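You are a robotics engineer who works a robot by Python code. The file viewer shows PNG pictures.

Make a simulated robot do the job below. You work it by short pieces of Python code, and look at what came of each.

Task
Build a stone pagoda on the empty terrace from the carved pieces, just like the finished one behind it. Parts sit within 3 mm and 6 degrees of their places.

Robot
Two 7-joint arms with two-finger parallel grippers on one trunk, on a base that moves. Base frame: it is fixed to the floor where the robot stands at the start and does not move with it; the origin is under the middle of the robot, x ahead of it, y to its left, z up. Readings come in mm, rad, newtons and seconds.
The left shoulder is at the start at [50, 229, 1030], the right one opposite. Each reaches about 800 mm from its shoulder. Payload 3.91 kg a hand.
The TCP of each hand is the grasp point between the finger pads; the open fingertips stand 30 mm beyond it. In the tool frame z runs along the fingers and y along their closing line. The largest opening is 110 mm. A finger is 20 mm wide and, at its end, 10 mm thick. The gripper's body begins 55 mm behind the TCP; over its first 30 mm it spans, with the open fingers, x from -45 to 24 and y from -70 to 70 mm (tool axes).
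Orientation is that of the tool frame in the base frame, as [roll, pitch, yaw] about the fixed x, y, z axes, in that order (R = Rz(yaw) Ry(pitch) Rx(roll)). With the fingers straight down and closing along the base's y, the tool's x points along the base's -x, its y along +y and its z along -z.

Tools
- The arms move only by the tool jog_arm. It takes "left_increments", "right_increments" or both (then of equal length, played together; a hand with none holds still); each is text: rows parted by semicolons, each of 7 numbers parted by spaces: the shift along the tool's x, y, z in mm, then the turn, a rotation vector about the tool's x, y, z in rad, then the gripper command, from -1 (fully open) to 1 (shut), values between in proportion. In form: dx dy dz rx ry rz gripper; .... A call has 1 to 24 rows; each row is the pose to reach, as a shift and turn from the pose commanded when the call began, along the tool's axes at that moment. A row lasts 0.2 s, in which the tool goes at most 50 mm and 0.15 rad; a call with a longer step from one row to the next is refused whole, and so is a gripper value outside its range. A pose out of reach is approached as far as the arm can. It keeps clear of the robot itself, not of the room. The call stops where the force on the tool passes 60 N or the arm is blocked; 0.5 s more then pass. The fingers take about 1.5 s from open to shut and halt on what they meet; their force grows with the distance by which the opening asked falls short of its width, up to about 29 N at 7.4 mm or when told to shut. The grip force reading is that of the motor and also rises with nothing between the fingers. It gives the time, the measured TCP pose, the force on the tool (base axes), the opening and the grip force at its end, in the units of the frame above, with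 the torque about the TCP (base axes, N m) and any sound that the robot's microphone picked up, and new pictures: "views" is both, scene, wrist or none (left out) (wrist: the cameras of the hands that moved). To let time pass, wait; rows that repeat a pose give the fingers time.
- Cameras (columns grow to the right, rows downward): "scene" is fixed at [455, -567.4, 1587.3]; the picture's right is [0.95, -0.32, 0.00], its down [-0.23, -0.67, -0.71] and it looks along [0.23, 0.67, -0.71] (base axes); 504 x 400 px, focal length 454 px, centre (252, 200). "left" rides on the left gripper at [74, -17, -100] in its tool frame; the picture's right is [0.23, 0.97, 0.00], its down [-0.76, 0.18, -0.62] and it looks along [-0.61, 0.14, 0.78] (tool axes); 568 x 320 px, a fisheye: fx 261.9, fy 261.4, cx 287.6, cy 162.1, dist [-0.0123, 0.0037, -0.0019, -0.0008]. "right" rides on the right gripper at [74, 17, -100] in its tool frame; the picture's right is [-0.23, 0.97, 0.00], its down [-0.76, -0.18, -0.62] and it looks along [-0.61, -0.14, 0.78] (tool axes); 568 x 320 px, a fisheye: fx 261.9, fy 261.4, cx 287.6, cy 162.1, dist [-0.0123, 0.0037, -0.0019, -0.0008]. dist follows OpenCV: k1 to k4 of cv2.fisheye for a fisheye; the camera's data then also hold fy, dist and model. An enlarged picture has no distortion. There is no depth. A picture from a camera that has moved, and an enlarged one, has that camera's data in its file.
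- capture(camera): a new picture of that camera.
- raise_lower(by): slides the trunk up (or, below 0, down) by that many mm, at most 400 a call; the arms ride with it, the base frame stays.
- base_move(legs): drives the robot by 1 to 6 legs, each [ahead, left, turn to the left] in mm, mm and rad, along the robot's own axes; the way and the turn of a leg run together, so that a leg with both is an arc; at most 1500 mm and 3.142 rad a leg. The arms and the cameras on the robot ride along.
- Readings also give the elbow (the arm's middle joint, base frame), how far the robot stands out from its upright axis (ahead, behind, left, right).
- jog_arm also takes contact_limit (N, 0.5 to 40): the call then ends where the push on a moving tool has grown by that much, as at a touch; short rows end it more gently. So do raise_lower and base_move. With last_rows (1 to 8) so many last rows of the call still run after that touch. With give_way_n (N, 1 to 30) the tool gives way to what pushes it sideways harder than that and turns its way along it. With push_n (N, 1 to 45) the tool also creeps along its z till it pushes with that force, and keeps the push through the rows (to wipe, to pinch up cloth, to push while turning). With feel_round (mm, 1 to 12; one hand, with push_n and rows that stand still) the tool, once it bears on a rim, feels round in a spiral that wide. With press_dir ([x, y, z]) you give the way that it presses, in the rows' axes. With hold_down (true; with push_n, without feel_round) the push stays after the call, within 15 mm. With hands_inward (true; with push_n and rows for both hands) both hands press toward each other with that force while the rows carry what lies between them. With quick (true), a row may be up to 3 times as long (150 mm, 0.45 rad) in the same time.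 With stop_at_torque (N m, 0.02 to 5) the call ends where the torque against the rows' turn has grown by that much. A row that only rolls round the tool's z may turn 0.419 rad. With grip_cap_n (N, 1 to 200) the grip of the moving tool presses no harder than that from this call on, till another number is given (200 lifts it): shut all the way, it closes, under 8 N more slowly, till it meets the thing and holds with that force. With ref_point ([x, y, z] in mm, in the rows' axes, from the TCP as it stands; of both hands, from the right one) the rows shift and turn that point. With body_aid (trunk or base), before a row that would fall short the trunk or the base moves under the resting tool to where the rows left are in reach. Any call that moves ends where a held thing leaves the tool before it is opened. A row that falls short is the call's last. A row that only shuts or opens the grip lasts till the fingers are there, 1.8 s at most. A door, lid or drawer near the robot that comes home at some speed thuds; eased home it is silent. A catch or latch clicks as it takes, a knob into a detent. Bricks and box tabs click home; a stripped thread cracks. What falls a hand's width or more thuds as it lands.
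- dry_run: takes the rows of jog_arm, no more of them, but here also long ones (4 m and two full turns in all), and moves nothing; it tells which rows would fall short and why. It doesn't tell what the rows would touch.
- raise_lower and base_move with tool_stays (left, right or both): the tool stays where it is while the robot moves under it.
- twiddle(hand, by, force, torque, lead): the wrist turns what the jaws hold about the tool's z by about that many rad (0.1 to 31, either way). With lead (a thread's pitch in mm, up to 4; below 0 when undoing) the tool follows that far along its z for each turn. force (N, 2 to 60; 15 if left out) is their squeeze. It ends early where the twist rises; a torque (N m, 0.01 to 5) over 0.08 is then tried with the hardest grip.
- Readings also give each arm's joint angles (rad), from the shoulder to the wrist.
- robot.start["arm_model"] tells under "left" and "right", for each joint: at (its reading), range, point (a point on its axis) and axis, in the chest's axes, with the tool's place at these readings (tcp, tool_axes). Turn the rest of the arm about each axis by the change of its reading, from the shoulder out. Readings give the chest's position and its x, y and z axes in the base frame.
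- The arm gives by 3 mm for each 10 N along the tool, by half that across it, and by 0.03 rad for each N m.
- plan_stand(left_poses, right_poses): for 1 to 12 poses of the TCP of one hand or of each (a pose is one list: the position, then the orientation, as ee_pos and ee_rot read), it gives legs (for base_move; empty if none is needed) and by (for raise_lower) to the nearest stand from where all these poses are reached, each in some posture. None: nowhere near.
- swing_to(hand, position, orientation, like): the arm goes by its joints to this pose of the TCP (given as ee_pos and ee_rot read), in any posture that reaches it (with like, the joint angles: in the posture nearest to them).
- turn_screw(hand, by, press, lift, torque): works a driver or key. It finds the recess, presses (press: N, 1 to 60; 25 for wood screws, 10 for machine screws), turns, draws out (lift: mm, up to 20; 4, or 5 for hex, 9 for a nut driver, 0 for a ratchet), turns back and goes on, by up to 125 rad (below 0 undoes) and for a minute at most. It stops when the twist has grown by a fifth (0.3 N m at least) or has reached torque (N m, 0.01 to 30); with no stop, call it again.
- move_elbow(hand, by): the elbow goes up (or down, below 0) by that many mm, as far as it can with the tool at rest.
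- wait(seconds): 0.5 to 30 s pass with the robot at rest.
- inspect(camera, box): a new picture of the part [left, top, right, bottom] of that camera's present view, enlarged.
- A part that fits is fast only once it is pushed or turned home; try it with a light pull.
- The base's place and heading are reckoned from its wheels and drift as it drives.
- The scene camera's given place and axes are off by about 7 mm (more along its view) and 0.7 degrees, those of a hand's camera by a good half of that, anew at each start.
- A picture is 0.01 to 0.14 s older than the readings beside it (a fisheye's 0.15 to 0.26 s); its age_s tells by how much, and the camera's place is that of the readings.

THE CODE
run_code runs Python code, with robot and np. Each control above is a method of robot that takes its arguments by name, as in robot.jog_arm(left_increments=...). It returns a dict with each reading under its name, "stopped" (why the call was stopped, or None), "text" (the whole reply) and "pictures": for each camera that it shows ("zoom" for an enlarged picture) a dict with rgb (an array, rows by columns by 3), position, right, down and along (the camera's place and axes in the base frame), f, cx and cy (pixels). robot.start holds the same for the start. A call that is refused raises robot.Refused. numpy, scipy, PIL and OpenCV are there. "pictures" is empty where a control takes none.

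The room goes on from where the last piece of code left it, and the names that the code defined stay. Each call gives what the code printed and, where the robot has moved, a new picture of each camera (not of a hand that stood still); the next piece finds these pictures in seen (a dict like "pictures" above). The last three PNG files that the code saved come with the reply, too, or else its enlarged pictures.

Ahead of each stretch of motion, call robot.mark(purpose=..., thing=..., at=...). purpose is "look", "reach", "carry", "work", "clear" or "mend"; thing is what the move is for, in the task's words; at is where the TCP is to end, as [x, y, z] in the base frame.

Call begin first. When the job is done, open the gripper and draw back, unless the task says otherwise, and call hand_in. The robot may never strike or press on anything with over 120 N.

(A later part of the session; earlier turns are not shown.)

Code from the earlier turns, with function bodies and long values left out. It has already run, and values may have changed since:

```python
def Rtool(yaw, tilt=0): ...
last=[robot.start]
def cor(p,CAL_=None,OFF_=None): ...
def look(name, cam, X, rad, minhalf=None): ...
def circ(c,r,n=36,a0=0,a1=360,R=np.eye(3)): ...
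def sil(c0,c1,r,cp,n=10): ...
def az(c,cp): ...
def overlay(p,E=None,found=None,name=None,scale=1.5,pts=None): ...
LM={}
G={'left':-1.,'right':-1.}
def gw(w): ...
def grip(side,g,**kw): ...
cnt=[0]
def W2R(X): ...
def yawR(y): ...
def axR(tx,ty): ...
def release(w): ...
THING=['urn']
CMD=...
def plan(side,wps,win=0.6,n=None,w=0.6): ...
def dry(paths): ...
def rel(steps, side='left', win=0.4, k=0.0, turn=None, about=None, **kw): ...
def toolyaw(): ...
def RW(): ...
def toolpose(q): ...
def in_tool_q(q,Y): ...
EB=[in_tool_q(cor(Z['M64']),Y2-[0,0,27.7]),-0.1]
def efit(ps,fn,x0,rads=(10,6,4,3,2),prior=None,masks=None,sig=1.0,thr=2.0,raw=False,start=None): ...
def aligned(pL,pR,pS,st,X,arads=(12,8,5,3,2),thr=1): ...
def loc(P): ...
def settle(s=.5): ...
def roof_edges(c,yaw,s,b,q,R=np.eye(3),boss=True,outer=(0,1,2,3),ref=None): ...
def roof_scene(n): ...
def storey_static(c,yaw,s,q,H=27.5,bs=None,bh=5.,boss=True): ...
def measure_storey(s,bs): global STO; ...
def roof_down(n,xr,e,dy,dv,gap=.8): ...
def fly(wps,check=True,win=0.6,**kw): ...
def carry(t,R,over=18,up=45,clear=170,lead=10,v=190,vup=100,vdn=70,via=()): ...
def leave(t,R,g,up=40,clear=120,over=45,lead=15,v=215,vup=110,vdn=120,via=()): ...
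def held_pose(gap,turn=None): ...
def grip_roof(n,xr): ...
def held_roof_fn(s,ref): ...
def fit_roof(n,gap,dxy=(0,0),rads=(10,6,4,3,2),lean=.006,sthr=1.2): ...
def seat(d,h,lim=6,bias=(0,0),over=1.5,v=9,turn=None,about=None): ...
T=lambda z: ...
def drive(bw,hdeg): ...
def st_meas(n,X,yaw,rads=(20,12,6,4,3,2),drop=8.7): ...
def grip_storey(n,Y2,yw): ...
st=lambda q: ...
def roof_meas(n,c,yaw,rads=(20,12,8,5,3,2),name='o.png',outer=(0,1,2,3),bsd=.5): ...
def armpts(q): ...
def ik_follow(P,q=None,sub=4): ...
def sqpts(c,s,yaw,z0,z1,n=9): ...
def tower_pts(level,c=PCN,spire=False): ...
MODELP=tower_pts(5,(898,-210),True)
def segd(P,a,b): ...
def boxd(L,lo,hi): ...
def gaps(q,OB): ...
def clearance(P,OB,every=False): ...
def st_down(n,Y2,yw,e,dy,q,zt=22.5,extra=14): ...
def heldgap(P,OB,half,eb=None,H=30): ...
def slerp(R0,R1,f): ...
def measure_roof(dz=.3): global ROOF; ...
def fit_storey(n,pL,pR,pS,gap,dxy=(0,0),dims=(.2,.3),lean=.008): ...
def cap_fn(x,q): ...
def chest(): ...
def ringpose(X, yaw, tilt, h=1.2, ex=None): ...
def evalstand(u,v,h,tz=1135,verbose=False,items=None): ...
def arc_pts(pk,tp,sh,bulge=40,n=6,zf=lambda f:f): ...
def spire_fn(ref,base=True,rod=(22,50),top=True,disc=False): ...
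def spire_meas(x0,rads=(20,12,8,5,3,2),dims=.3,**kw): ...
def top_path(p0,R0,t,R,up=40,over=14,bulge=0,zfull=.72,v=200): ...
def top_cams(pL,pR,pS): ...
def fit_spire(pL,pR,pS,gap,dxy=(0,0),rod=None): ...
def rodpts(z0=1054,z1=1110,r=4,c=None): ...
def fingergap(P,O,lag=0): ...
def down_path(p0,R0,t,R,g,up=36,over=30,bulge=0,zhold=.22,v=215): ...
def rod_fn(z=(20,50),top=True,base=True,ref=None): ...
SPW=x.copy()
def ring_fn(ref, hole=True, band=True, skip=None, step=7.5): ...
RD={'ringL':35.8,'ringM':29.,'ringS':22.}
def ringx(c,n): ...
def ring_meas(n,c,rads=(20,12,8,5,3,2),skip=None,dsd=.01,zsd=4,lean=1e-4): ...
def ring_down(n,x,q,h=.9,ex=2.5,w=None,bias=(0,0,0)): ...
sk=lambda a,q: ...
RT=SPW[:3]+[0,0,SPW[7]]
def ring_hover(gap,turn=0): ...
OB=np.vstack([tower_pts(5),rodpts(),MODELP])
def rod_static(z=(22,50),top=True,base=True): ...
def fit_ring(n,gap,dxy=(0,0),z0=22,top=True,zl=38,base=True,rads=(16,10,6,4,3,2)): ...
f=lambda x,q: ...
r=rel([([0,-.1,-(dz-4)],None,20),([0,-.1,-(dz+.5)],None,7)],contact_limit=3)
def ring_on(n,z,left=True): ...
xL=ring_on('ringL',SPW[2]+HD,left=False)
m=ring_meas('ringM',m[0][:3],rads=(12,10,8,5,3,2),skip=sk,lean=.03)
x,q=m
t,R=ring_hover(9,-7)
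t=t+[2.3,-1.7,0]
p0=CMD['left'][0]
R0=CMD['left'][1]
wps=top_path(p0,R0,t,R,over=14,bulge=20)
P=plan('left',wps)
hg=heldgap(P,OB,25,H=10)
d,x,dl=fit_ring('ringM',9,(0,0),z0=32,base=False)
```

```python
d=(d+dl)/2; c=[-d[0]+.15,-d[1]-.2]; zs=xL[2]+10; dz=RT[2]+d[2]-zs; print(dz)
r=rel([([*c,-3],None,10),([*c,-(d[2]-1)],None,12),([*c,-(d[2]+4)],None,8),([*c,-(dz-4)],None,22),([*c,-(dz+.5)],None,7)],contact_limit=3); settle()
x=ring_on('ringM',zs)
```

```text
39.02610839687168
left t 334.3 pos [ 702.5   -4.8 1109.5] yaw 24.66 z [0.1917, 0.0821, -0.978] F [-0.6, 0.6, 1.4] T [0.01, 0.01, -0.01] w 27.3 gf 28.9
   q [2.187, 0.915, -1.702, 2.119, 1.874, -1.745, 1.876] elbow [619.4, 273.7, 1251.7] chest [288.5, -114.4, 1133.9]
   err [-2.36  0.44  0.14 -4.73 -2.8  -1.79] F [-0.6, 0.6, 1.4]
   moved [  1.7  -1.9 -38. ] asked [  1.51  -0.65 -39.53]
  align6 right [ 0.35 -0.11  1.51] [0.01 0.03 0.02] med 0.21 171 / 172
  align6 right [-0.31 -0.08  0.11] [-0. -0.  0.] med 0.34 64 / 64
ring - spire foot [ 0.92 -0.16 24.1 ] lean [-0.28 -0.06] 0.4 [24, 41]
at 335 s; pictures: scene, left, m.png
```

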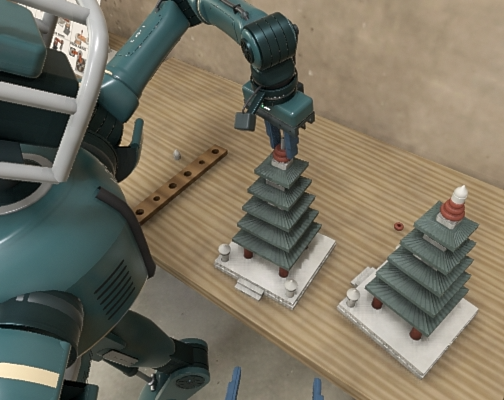

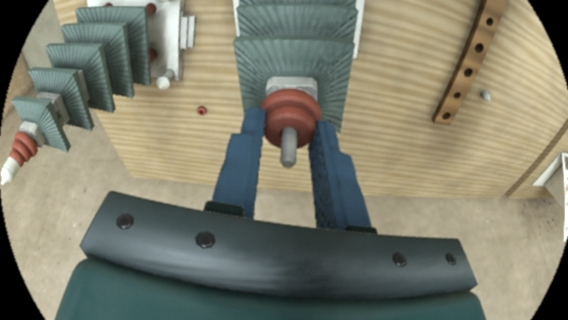

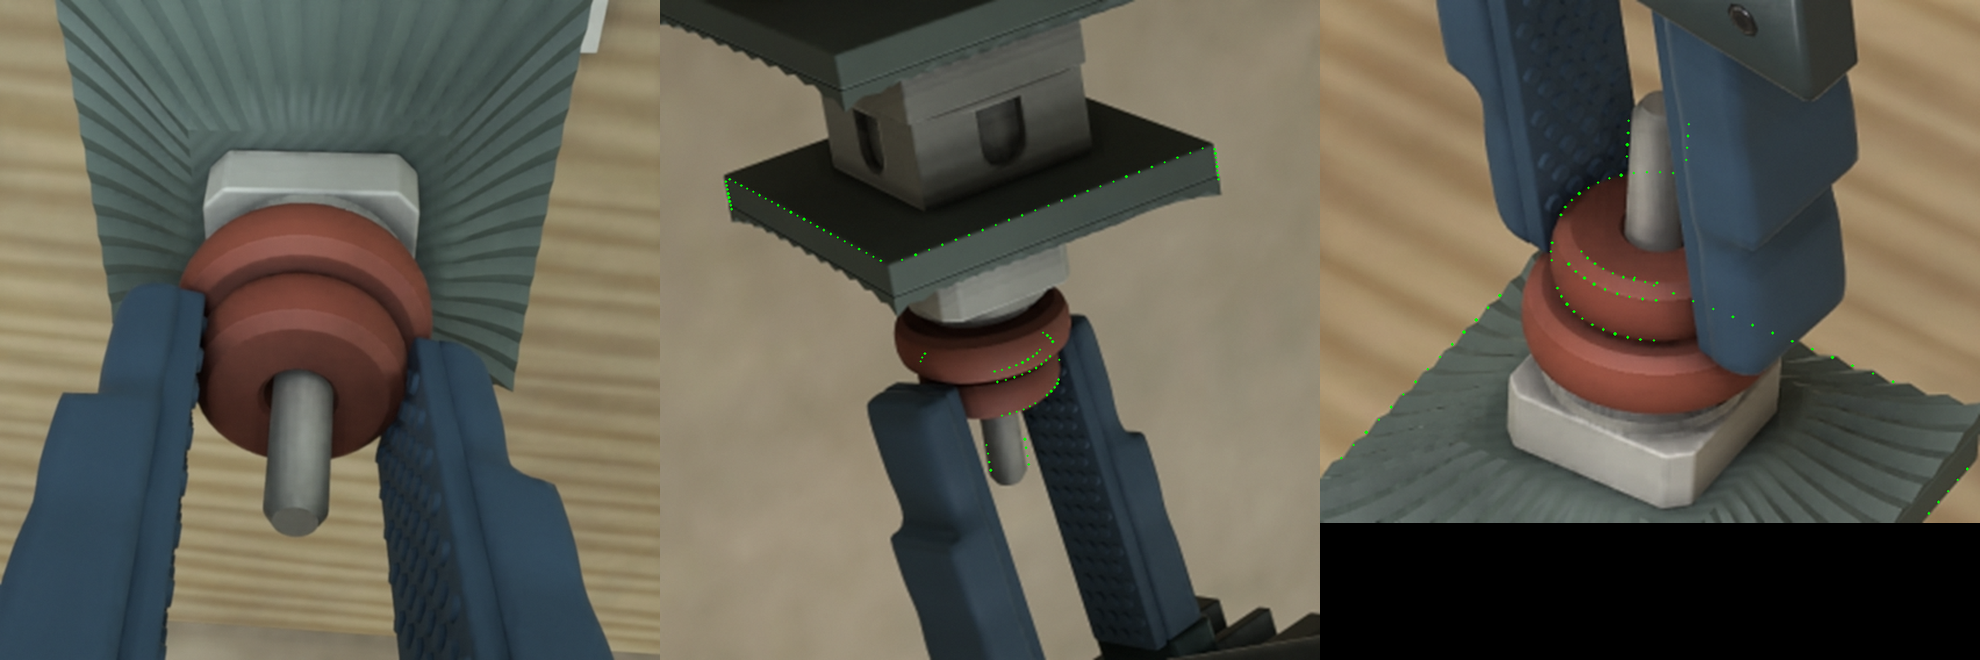

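```python
xM=x.copy()
OB=np.vstack([tower_pts(5),rodpts(),rodpts(1068,1088,18),MODELP])
p0=CMD['left'][0]; R0=CMD['left'][1]
for yaw,tl in((-12,20),(-25,20),(-35,20),(-25,16),(-25,24)):
    tp,RR=ringpose(LM['ringS'],yaw,tl,h=.4,ex=4); tR=W2R(tp); RR=Rtool(yawR(yaw),tl)
    wps=[(p0+[0,0,40],None,None,100),(p0+[120,8,42],slerp(R0,RR,.4),None,200),(np.array([tR[0]-45,tR[1]+4,1030.]),slerp(R0,RR,.9),gw(42),200),(tR+[-3,0,85],RR,None,190),(tR+[0,0,40],None,None,110)]
    g0=G['left']; G['left']=gw(43); P=plan('left',wps+[(tR,None,None,60)]); G['left']=g0
    print(yaw,tl); clearance(P[3:],OB); print(fingergap(P,OB)[:8],dry({'left':P})[0][:200])
```

```text
-12 20
least gaps upper/fore/wrist/body/cam/fingers [64. 38. 74. 50. 57. 34.] rows [18 18 18 18 18  0] end elbow [ 698.  156. 1088.] q [ 1.42  0.53 -1.82  0.91  1.49 -0.92  0.53] short 0.0
[  1.   3.  12.  16.  46.  77.  97. 114.] every row is in reach
-25 20
least gaps upper/fore/wrist/body/cam/fingers [69. 45. 75. 54. 60. 34.] rows [18 18  0 18 18  0] end elbow [ 696.  163. 1083.] q [ 1.4   0.55 -1.77  0.89  1.57 -0.91  0.21] short 0.0
[  1.   3.  13.  17.  46.  79.  98. 113.] every row is in reach
-35 20
least gaps upper/fore/wrist/body/cam/fingers [69. 47. 74. 59. 62. 33.] rows [19 19  0 19  5  0] end elbow [ 695.  164. 1079.] q [ 1.38  0.55 -1.73  0.85  1.64 -0.92 -0.06] short 0.0
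[  1.   2.  13.  14.  37.  64.  90. 101.] every row is in reach
-25 16
least gaps upper/fore/wrist/body/cam/fingers [50. 34. 75. 57. 68. 35.] rows [18 18  0 18 18  0] end elbow [ 699.  143. 1081.] q [ 1.4   0.49 -1.76  0.77  1.62 -0.99  0.13] short 0.0
[  1.   3.  12.  17.  47.  78.  97. 112.] every row is in reach
-25 24
least gaps upper/fore/wrist/body/cam/fingers [85. 52. 75. 51. 51. 34.] rows [18 18  0 18 18  0] end elbow [ 692.  179. 1085.] q [ 1.4   0.6  -1.79  0.99  1.51 -0.82  0.28] short 0.0
[  1.   3.  13.  17.  46.  79.  98. 113.] every row is in reach
at 335 s; pictures: scene
```

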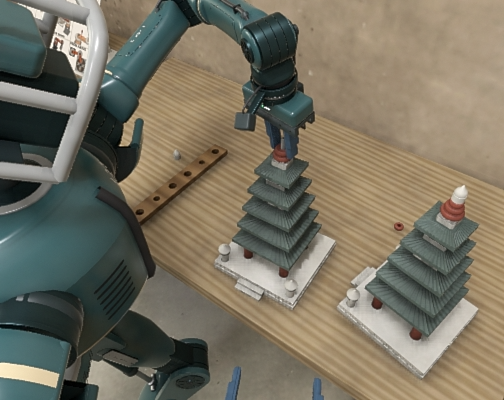

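```python
yaw,tl=-20,20
tp,RR=ringpose(LM['ringS'],yaw,tl,h=.4,ex=5); tR=W2R(tp); RR=Rtool(yawR(yaw),tl)
wps=[(p0+[0,0,42],None,None,100),(p0+[120,8,44],slerp(R0,RR,.4),None,200),(np.array([tR[0]-45,tR[1]+4,1030.]),slerp(R0,RR,.9),gw(42),200),(tR+[-3,0,85],RR,None,190),(tR+[0,1,42],None,None,110)]
release(44)
THING[0]='small ring'
robot.mark(purpose='reach',thing=THING[0],at=tR.tolist())
fly(wps)
print(gaps(last[0]['left_joint angles'],OB))
m=ring_meas('ringS',LM['ringS'])
clearance(plan('left',[(tR,None,None,50)]),OB)
xM=ring_on('ringM',zs,left=False)
```

```text
left t 335.4 pos [ 702.6   -4.9 1109.6] yaw 24.66 z [0.1917, 0.0821, -0.978] F [0.3, -0.2, 0.2] T [-0.02, 0.0, -0.03] w 43.7 gf 0.1
   q [2.187, 0.915, -1.702, 2.119, 1.874, -1.745, 1.876] elbow [620.2, 273.7, 1249.8] chest [288.5, -114.4, 1133.9]
19 rows; every row is in reach
left t 339.6 pos [998.  -12.7 853.7] yaw -20.65 z [0.3201, -0.1231, -0.9394] F [-0.3, -1.1, -0.3] T [-0.02, 0.0, -0.01] w 41.8 gf 0.0
   q [1.485, 0.585, -1.791, 0.977, 1.541, -0.977, 0.349] elbow [696.6, 171.9, 1109.1] chest [288.5, -114.4, 1133.6]
   err [-2.12 -0.42  0.1  -2.61 -0.03 -7.3 ] F [-0.3, -1.1, -0.3]
[85.67 55.56 91.33 63.91 70.1  68.31]
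ring [1001.18  -12.87  781.49   21.9     9.07    1.48   -0.      0.      0.62    2.51] 0.27 [95] middle in tool [15.56 -2.15 66.22] corner above table 42.3
least gaps upper/fore/wrist/body/cam/fingers [67. 42. 77. 54. 57. 52.] rows [7 7 7 7 7 7] end elbow [ 697.  160. 1085.] q [ 1.41  0.54 -1.8   0.9   1.54 -0.91  0.33] short 0.0
  align6 right [ 0.17 -0.19  1.56] [0.02 0.02 0.02] med 0.22 170 / 172
  align6 right [-0.05  0.08  0.12] [-0. -0.  0.] med 0.21 64 / 64
ring - spire foot [ 0.26  0.7  24.02] lean [-0.25 -0.31] 0.4 [57, 76]
at 340 s; pictures: scene, left, o.png, m.png
```

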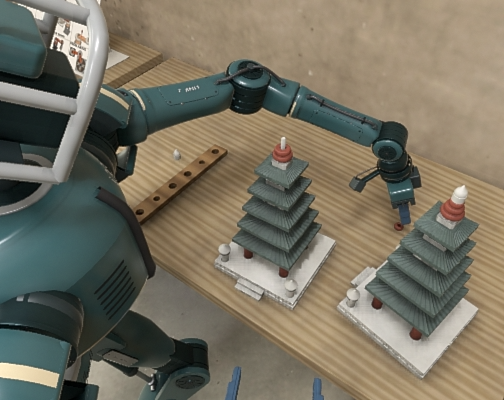

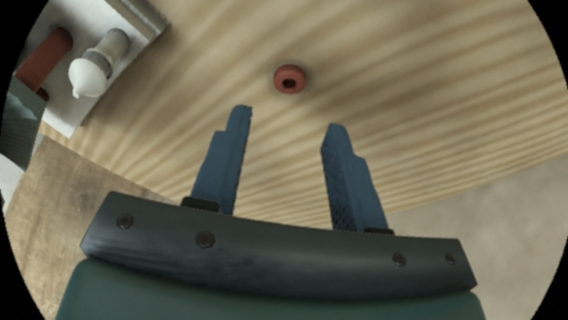

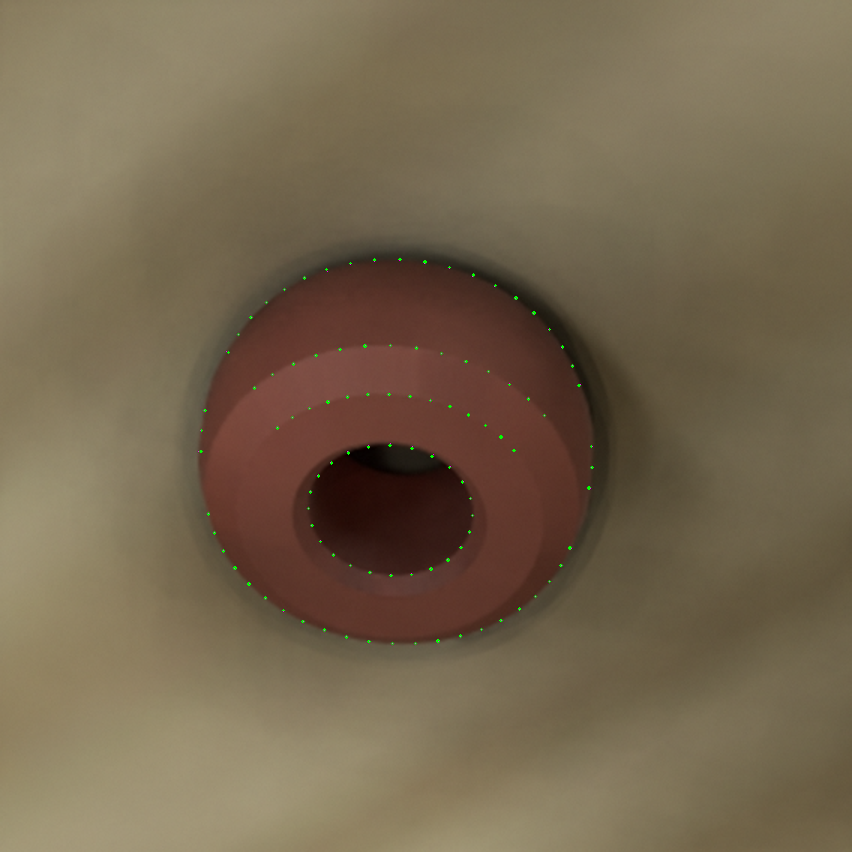

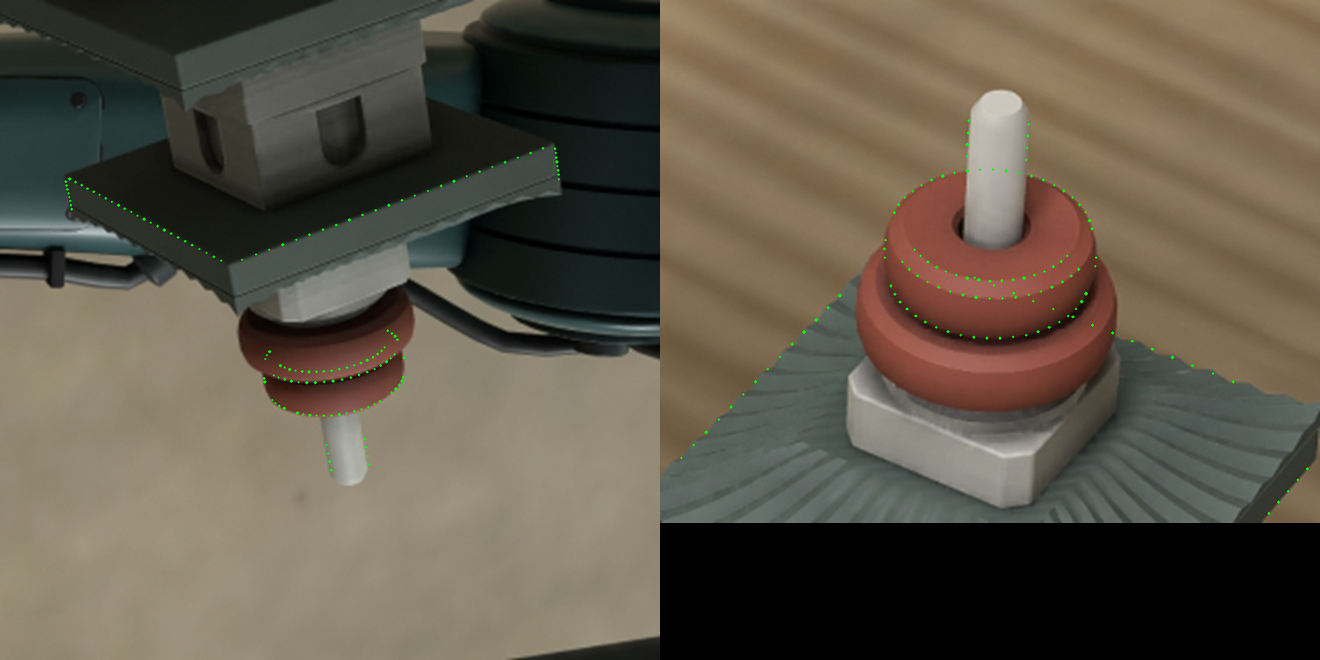

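```python
m=ring_down('ringS',*m,h=.5,ex=5)
print(gaps(last[0]['left_joint angles'],OB))
```

```text
d [  2.04  -3.2  -41.83]
   err [-0.95 -0.11  0.03 -2.61 -0.03 -5.3 ] F [-0.1, 0.0, -0.7]
   moved [  3.3  -2.8 -41.9] asked [  2.03  -3.21 -41.83]
ring [1000.72  -14.34  781.08   21.9     9.08    1.49   -0.     -0.      0.61    2.51] 0.25 [97] middle in tool [ 4.77  0.23 26.13] corner above table 1.0
[62.09 39.12 76.49 53.02 56.79 51.67]
at 343 s; pictures: scene, left, o.png
```

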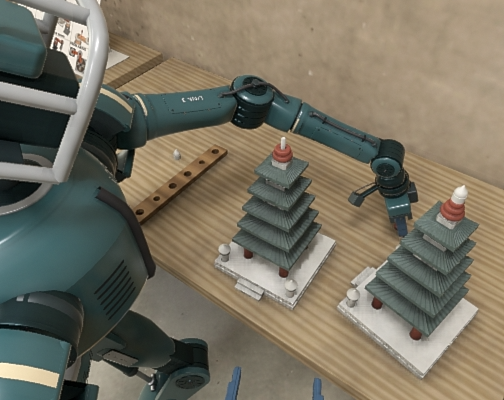

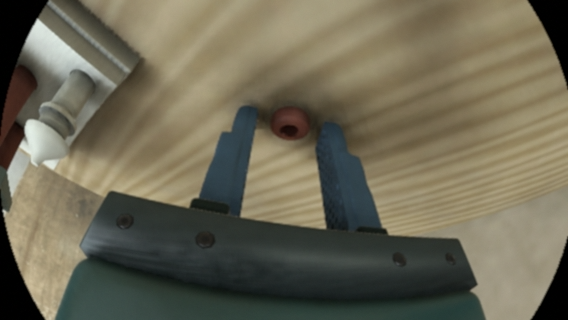

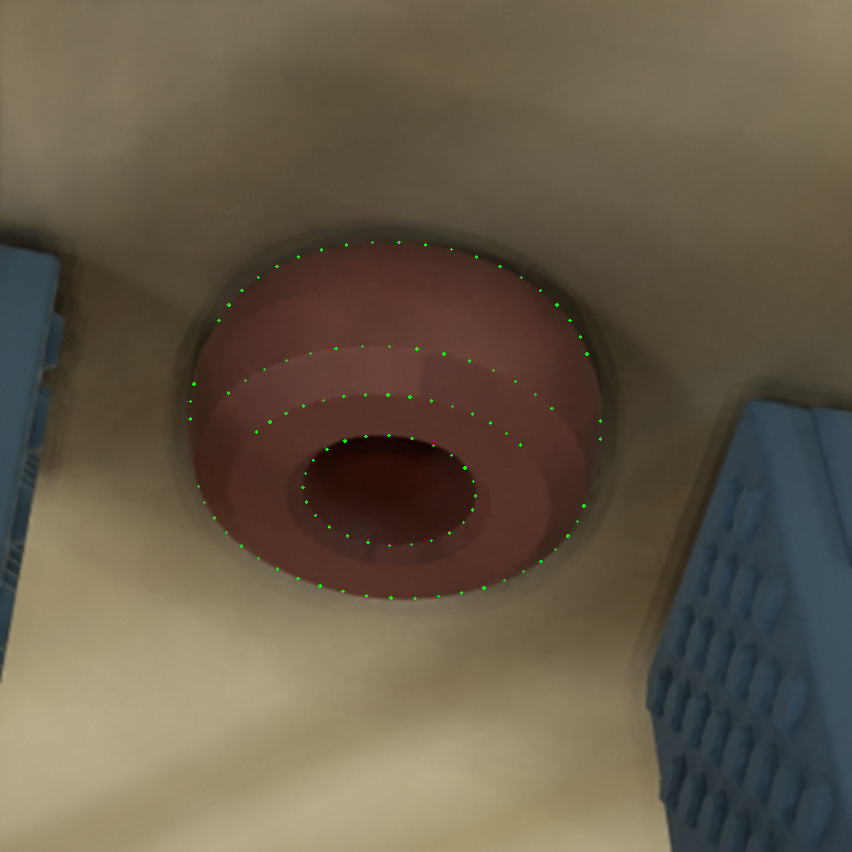

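```python
r=grip('left',1.); settle(); assert abs(r['left_gripper_width']-RD['ringS'])<3.6
m=ring_meas('ringS',m[0][:3],rads=(12,10,8,5,3,2),skip=lambda a,q: abs((a-toolyaw()+90)%180-90)>50,lean=.03)
x,q=m; EB[:]=[in_tool_q(q,x[:3]),0]; print(EB)
t,R=ring_hover(10,50); t=t+[1.5,-1.5,0]; p0=CMD['left'][0]; R0=CMD['left'][1]
wps=[(p0+[0,0,60],None,None,100),(np.array([p0[0]-45,p0[1]+6,1030.]),slerp(R0,R,.1),None,190),(np.array([t[0]+125,t[1]+8,t[2]+14]),slerp(R0,R,.55),None,200),(t+[10,0,14],R,None,170),(t,None,None,70)]
P=plan('left',wps); clearance(P,OB); print(heldgap(P,OB,22,H=10)); print(dry({'left':P}))
```

```text
left t 343.6 pos [1001.2  -15.6  811.8] yaw -20.54 z [0.3203, -0.1224, -0.9394] F [-0.5, -0.3, 0.0] T [-0.01, 0.0, 0.05] w 19.6 gf 27.9
   q [1.398, 0.529, -1.775, 0.874, 1.534, -0.916, 0.311] elbow [696.6, 155.7, 1081.5] chest [288.5, -114.4, 1133.6]
ring [1001.92  -14.79  780.61   21.9     9.08    1.46   -0.01    0.      0.61    2.54] 0.31 [75] middle in tool [ 3.59  0.16 27.05] corner above table 1.5
[array([ 5.3 ,  0.16, 31.75]), 0]
least gaps upper/fore/wrist/body/cam/fingers [64. 40. 79. 56. 60. 38.] rows [ 0  0  0  0  0 19] end elbow [ 620.  257. 1275.] q [ 2.27  0.84 -1.66  2.09  1.87 -1.87  1.99] short 0.0
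[ 82.  82.  83.  86.  95. 110. 114. 119. 122. 126. 131. 109.  98.  87.  64.  35.  20.  15.  10.   9.]
['every row is in reach']
at 344 s; pictures: scene, left, o.png
```

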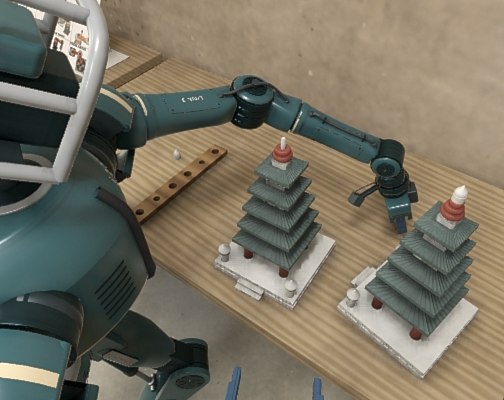

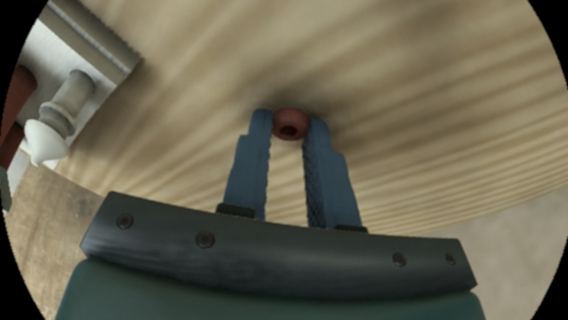

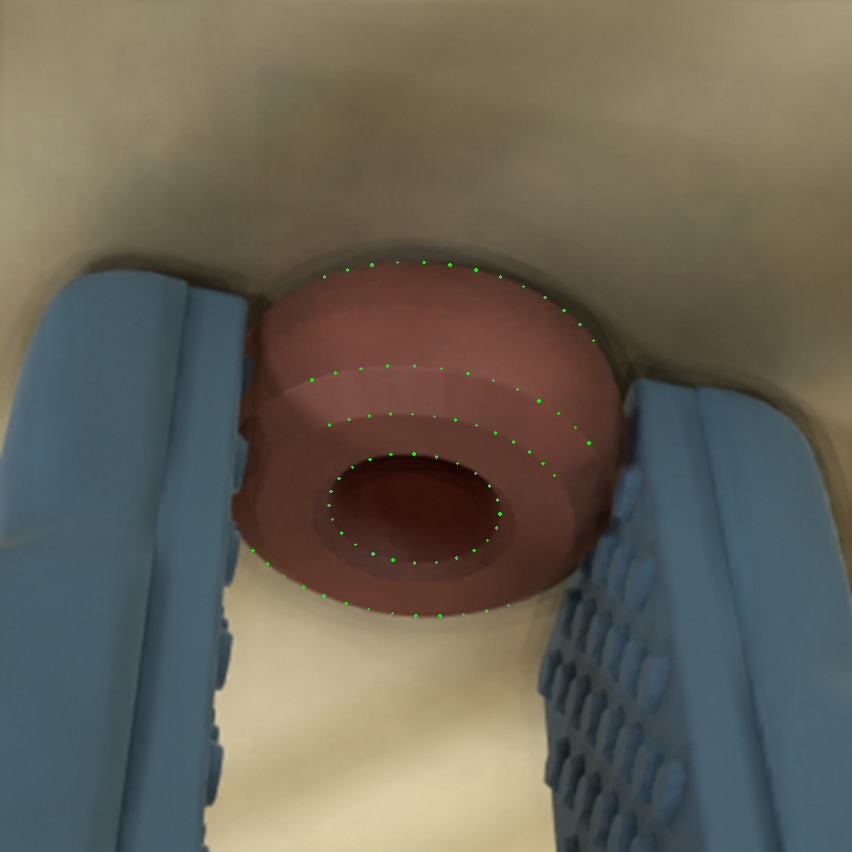

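```python
robot.mark(purpose='carry',thing=THING[0],at=(t-[0,0,31]).tolist())
fly(wps)
d,x,dl=fit_ring('ringS',10,(0,0),z0=41,base=False,zl=46)
```

```text
20 rows; every row is in reach
left t 349.0 pos [ 698.8   -4.9 1151.4] yaw 29.30 z [0.3006, 0.165, -0.9394] F [0.0, -0.1, 0.9] T [-0.01, 0.03, -0.02] w 19.5 gf 28.9
   q [2.349, 0.834, -1.747, 2.093, 1.897, -1.815, 1.969] elbow [609.7, 258.1, 1288.0] chest [288.0, -113.9, 1133.8]
   err [-1.94  0.93  1.01 -2.47 -2.48 -8.12] F [0.0, -0.1, 0.9]
  align6 right [ 0.35 -0.09  1.47] [0.01 0.03 0.02] med 0.20 171 / 172
  align6 right [-0.4  -0.02  0.18] [-0. -0.  0.] med 0.54 94 / 94
  align6 scene [-0.05  0.02  0.  ] [ 0.  0. -0.] med 0.32 24 / 24
ring-rod top [-1.11  0.15 10.52] lean [-0.43  0.13] 0.22 [77, 62]
  in tool now [ 5.27  0.22 31.99] lean [-0.09 -0.14] 0.15  by readings [-0.79 -0.74 10.75]
  align6 left [ 0.05  0.   -0.  ] [0. 0. 0.] med 0.07 24 / 44
  hand camera [-1.07  0.15 10.52]
at 350 s; pictures: scene, left, m.png
```

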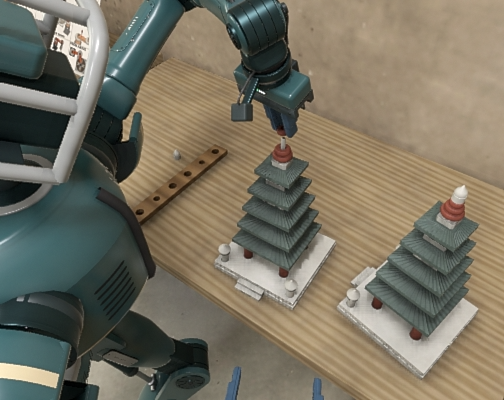

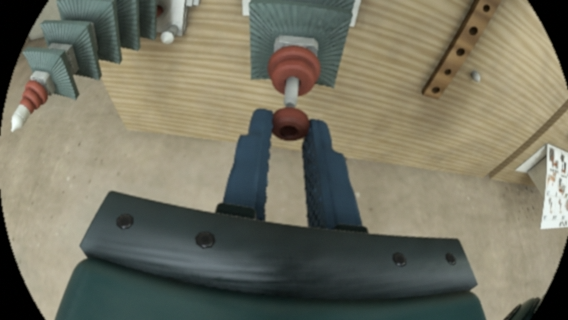

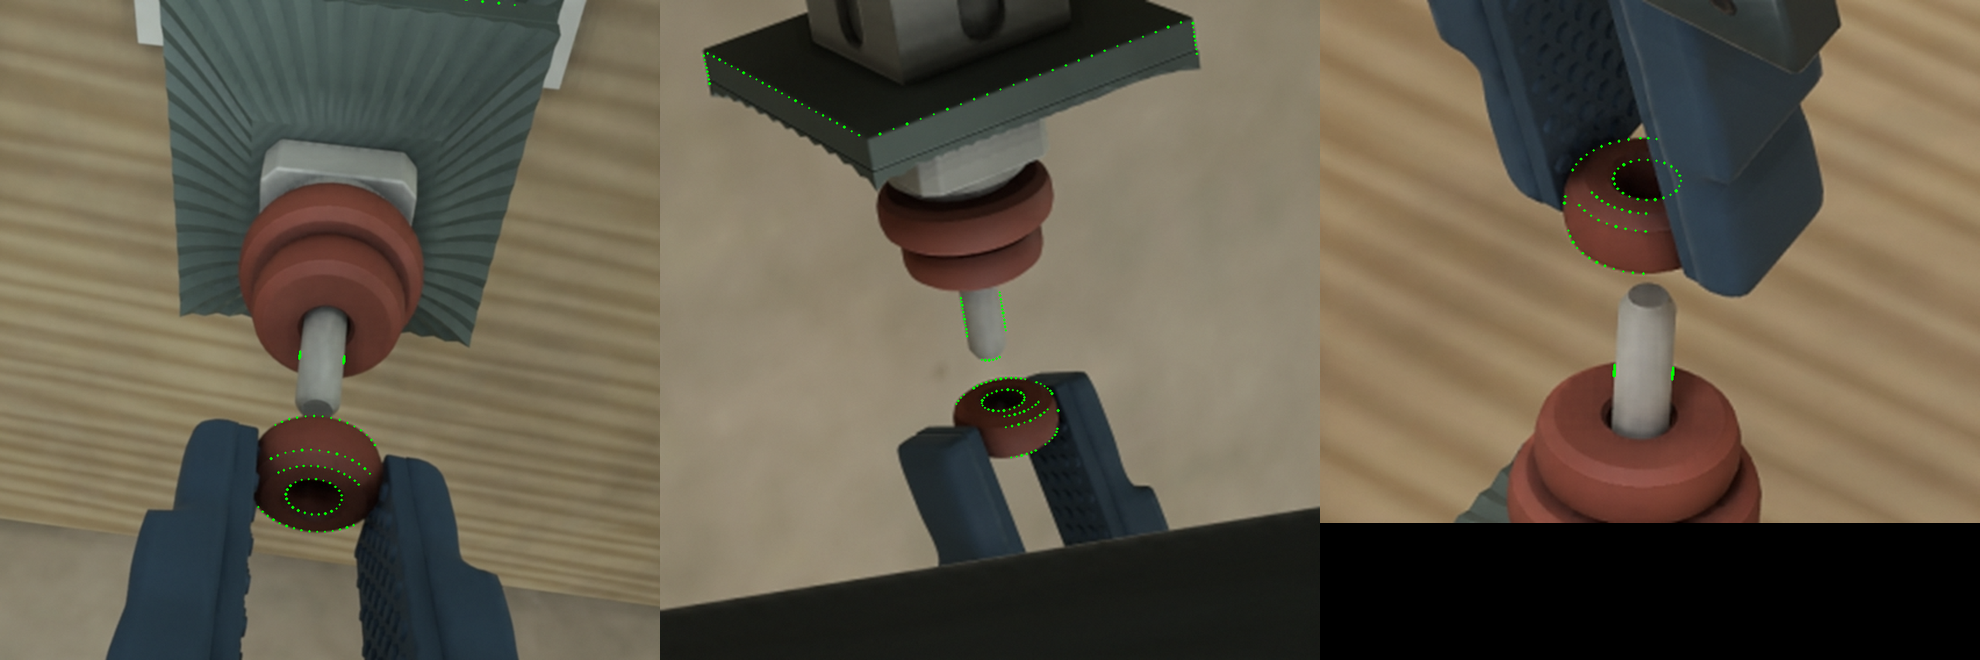

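```python
c=[.95,-.35]; zs=SPW[2]+34.1; dz=RT[2]+d[2]-zs; print(dz)
r=rel([([*c,-3],None,10),([*c,-(d[2]-1)],None,13),([*c,-(d[2]+4)],None,8),([*c,-(dz-4)],None,20),([*c,-(dz+.4)],None,7)],contact_limit=3); settle()
x=ring_on('ringS',zs)
```

```text
31.435691642587926
left t 352.9 pos [ 699.6   -4.5 1119.4] yaw 29.39 z [0.3007, 0.1648, -0.9394] F [0.5, -0.1, 2.2] T [0.04, -0.03, -0.01] w 19.5 gf 29.0
   q [2.307, 0.85, -1.794, 2.161, 1.836, -1.751, 2.011] elbow [611.8, 260.6, 1278.6] chest [286.8, -114.8, 1135.6]
   err [-2.09  1.68  0.84 -3.29 -2.94 -6.46] F [0.5, -0.1, 2.2]
   moved [  0.9   0.5 -32. ] asked [  0.95  -0.35 -31.84]
  align6 right [ 0.31 -0.18  1.57] [0.01 0.03 0.01] med 0.21 171 / 172
  align6 right [-0.2  -0.04  0.15] [-0. -0.  0.] med 0.36 64 / 64
ring - spire foot [ 0.05  0.68 33.65] lean [-0.14 -0.22] 0.27 [27, 41]
at 353 s; pictures: scene, left, m.png
```

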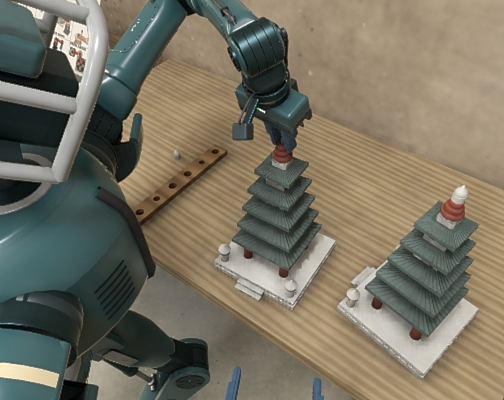

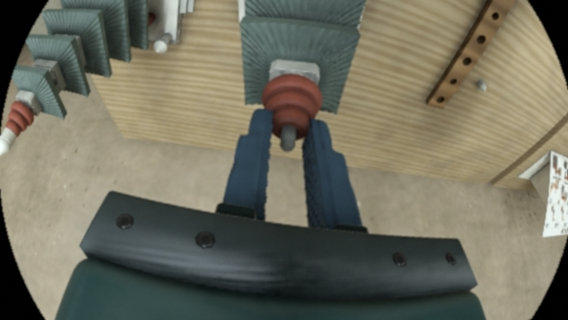

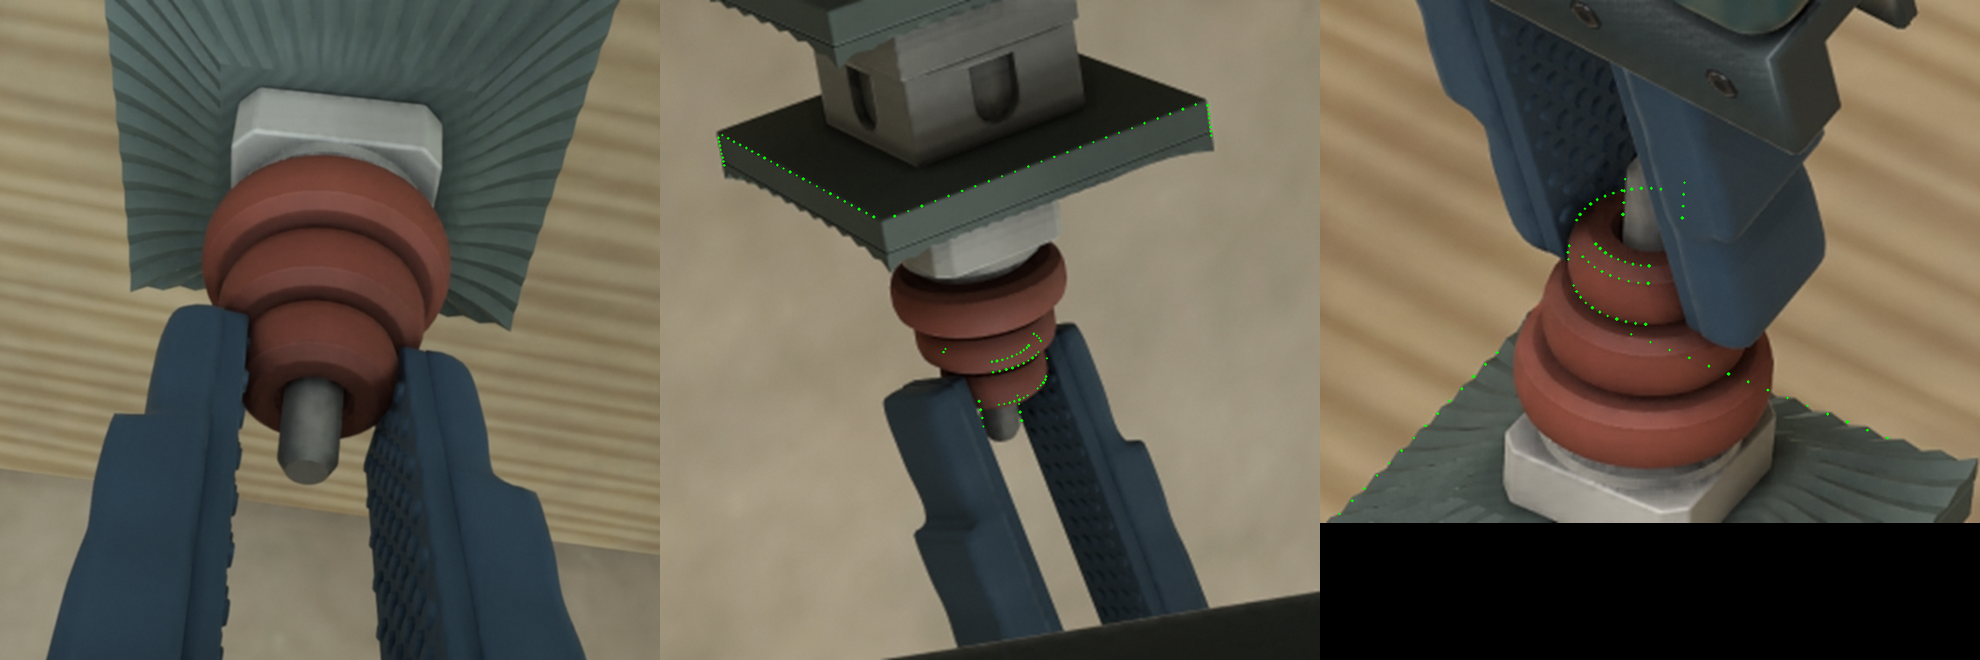

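```python
xS=x.copy()
OB=np.vstack([tower_pts(5),rodpts(),rodpts(1068,1078,18),rodpts(1078,1088,14.5),rodpts(1089,1097,11),MODELP])
tp,RR=ringpose(LM['cap'],30,12,h=2.,ex=1.); tR=W2R(tp); RR=Rtool(yawR(30),12); p0=CMD['left'][0]; R0=CMD['left'][1]
wps=down_path(p0,R0,tR+[0,0,52],RR,gw(40),up=34,bulge=45)
g0=G['left']; G['left']=gw(37); P=plan('left',wps); G['left']=g0
clearance(P[3:],OB); fg=fingergap(P,OB); print(fg); dr=dry({'left':P}); print(dr); assert fg[2:].min()>6 and 'every row' in dr[0]
release(37)
THING[0]='cap'
robot.mark(purpose='reach',thing=THING[0],at=tR.tolist())
fly(wps)
def cap_fn(ref,skip=False):
    def fn(x,q):
        c=np.array(x[:3]); cp=q['position']; a=az(ref[:3],cp); R=axR(x[5],x[6]); ax=R[:,2]; r=x[3]/2; w=50 if skip else 75
        E=[circ(c,r,14,a-w,a+w,R=R)]
        if q['cam']!='right': E.append(circ(c+ax*x[4],r,14,a-w,a+w,R=R))
        if not skip: E.append(sil(c+ax*1.5,c+ax*(x[4]-1.5),r,cp,8))
        if q['cam']=='left': E.append(circ(c+ax*x[7],x[8]/2,10,a+90,a+270,R=R))
        return np.vstack(E)
    return fn
pc=look('capL2','left',LM['cap']+[0,0,13],24); q=cor(pc); x0=np.array([*LM['cap'],18.8,12,0,0,29,2.4]); fn=cap_fn(x0)
overlay(q,fn(x0,q),name='o.png')
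xS=ring_on('ringS',zs,left=False)
```

```text
least gaps upper/fore/wrist/body/cam/fingers [226. 176.  78.  85.  77.  40.] rows [0 0 0 1 3 0] end elbow [ 242.  326. 1000.] q [ 2.11  2.57 -1.94  2.14  1.08 -1.57  0.39] short 0.8
[  5.   6.  14.  25.  52.  80.  94. 111. 132. 154. 174. 196. 215. 225. 235. 247. 257. 264. 266. 267.]
['every row is in reach']
left t 354.2 pos [ 699.6   -5.5 1118.8] yaw 29.43 z [0.2998, 0.1665, -0.9394] F [0.1, -0.4, 1.3] T [0.05, 0.01, -0.01] w 36.4 gf 0.0
   q [2.306, 0.85, -1.794, 2.161, 1.834, -1.751, 2.011] elbow [611.8, 260.6, 1278.6] chest [287.0, -114.8, 1135.5]
20 rows; every row is in reach
left t 358.5 pos [567.4 398.  864.8] yaw 29.49 z [0.1847, 0.1049, -0.9772] F [0.9, -0.1, 0.2] T [-0.03, 0.03, 0.02] w 40.4 gf 0.0
   q [1.869, 2.494, -1.922, 2.14, 1.185, -1.372, 0.482] elbow [230.3, 346.3, 1060.5] chest [287.0, -114.8, 1135.1]
   err [ 0.13 -0.15 -0.16  2.6  -3.77 -4.8 ] F [0.9, -0.1, 0.2]
  align6 right [ 0.37 -0.19  1.52] [0.01 0.03 0.01] med 0.21 170 / 172
  align6 right [-0.2  -0.04  0.13] [-0. -0.  0.] med 0.35 64 / 64
ring - spire foot [ 0.94  0.03 33.98] lean [-0.41 -0.33] 0.36 [58, 75]
at 359 s; pictures: scene, left, o.png, m.png
```

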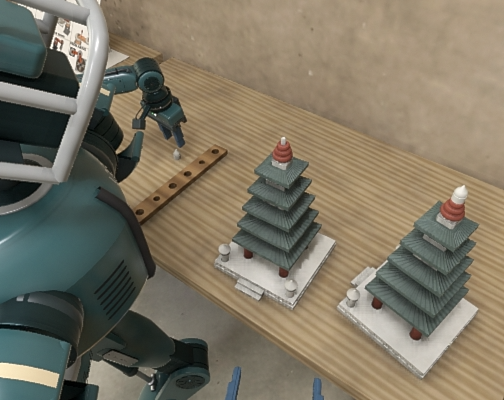

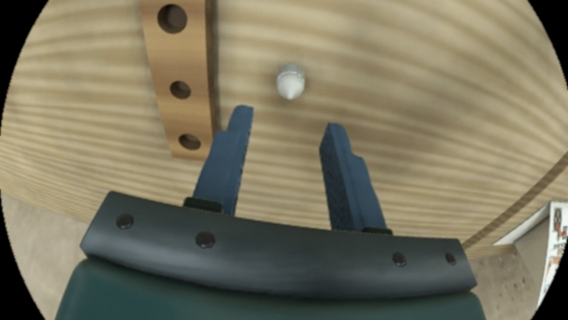

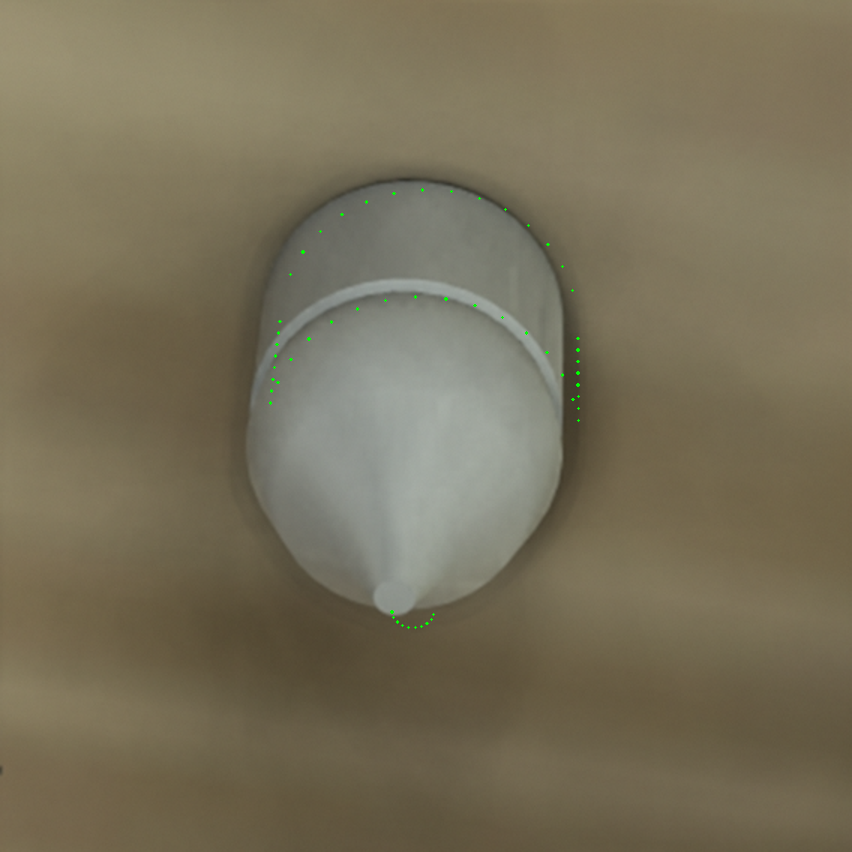

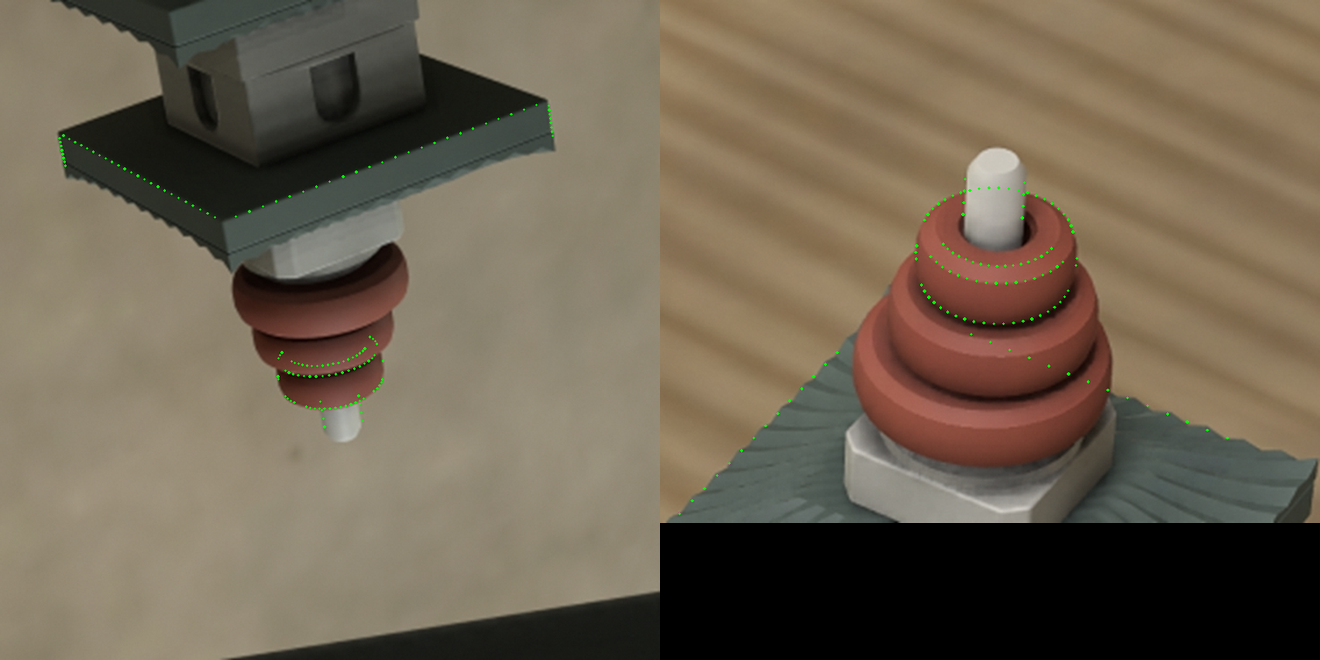

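```python
CD=np.array([18.85,11.9,0,0,28.3,2.4])
def cap_meas(c,skip=False,dims=.02,zsd=3,rads=(6,4,3,2)):
    cnt[0]+=1; p=look('M%d'%cnt[0],'left',np.array(c)+[0,0,13],24); q=cor(p); x0=np.r_[c,CD]; fn=cap_fn(x0,skip)
    f1=lambda x,q: np.delete(fn(x,q),np.s_[14:28],0)
    x,i=efit([q],f1,x0,rads=(36,24,16,10,6),prior=[3,3,1,.01,.01,1e-4,1e-4,dims,.01],raw=True,thr=1)
    x,i=efit([q],fn,x0,start=x,rads=rads,prior=[5,5,zsd,.01,dims,1e-4,1e-4,dims,dims],raw=True,thr=1); i['ims'][0].save('o.png')
    tp,R=toolpose(q); corner=tp+R@[10,0,28.5]
    print('cap',x,i['med'],i['n'],'cylinder middle in tool',in_tool_q(q,x[:3]+[0,0,6]),'corner above table %.1f'%(corner[2]-x[2])); return x,q
m=cap_meas(LM['cap']+[.3,-1.2,0],dims=.7,zsd=1.5)
```

```text
cap [566.09 401.22 781.63  18.85  12.27   0.    -0.    28.34   2.41] 0.21 [52] cylinder middle in tool [12.15 -0.47 76.33] corner above table 53.2
at 359 s; pictures: o.png
```

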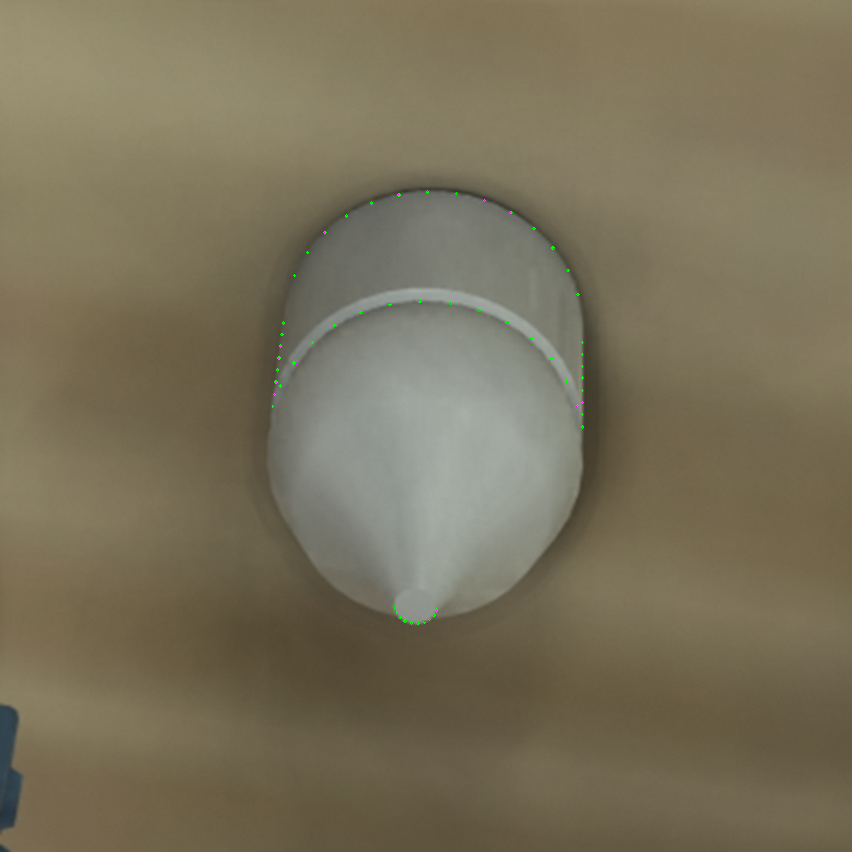

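```python
x,q=m; CD=x[3:].copy(); CD[2:4]=0
tp,R=toolpose(q); ex=1.5; tip=x[:3]+[0,0,1.8+(10-ex)*-R[2,0]]; d=tip-R[:,2]*28.5-R[:,0]*ex-R[:,1]*.1-tp; print(d)
P=plan('left',[(CMD['left'][0]+d,None,None,50)]); print(dry({'left':P}))
rel([(d*[1,1,.45],gw(33),55),(d+[0,0,8],None,50),(d,None,22)],quiet=True,contact_limit=4); settle()
m=cap_meas(x[:3],dims=.1,zsd=2)
```

```text
[ -0.01  -0.77 -51.41]
['every row is in reach']
   err [-0.26  1.82 -0.64 -1.43 -2.61 -6.43] F [-0.5, 0.1, 1.0]
   moved [ -0.6   1.3 -52.2] asked [ -0.01  -0.77 -51.41]
cap [566.34 402.29 781.96  18.85  12.17  -0.    -0.    28.32   2.38] 0.32 [53] cylinder middle in tool [ 0.48 -0.03 25.9 ] corner above table 1.5
at 363 s; pictures: scene, left, o.png
```

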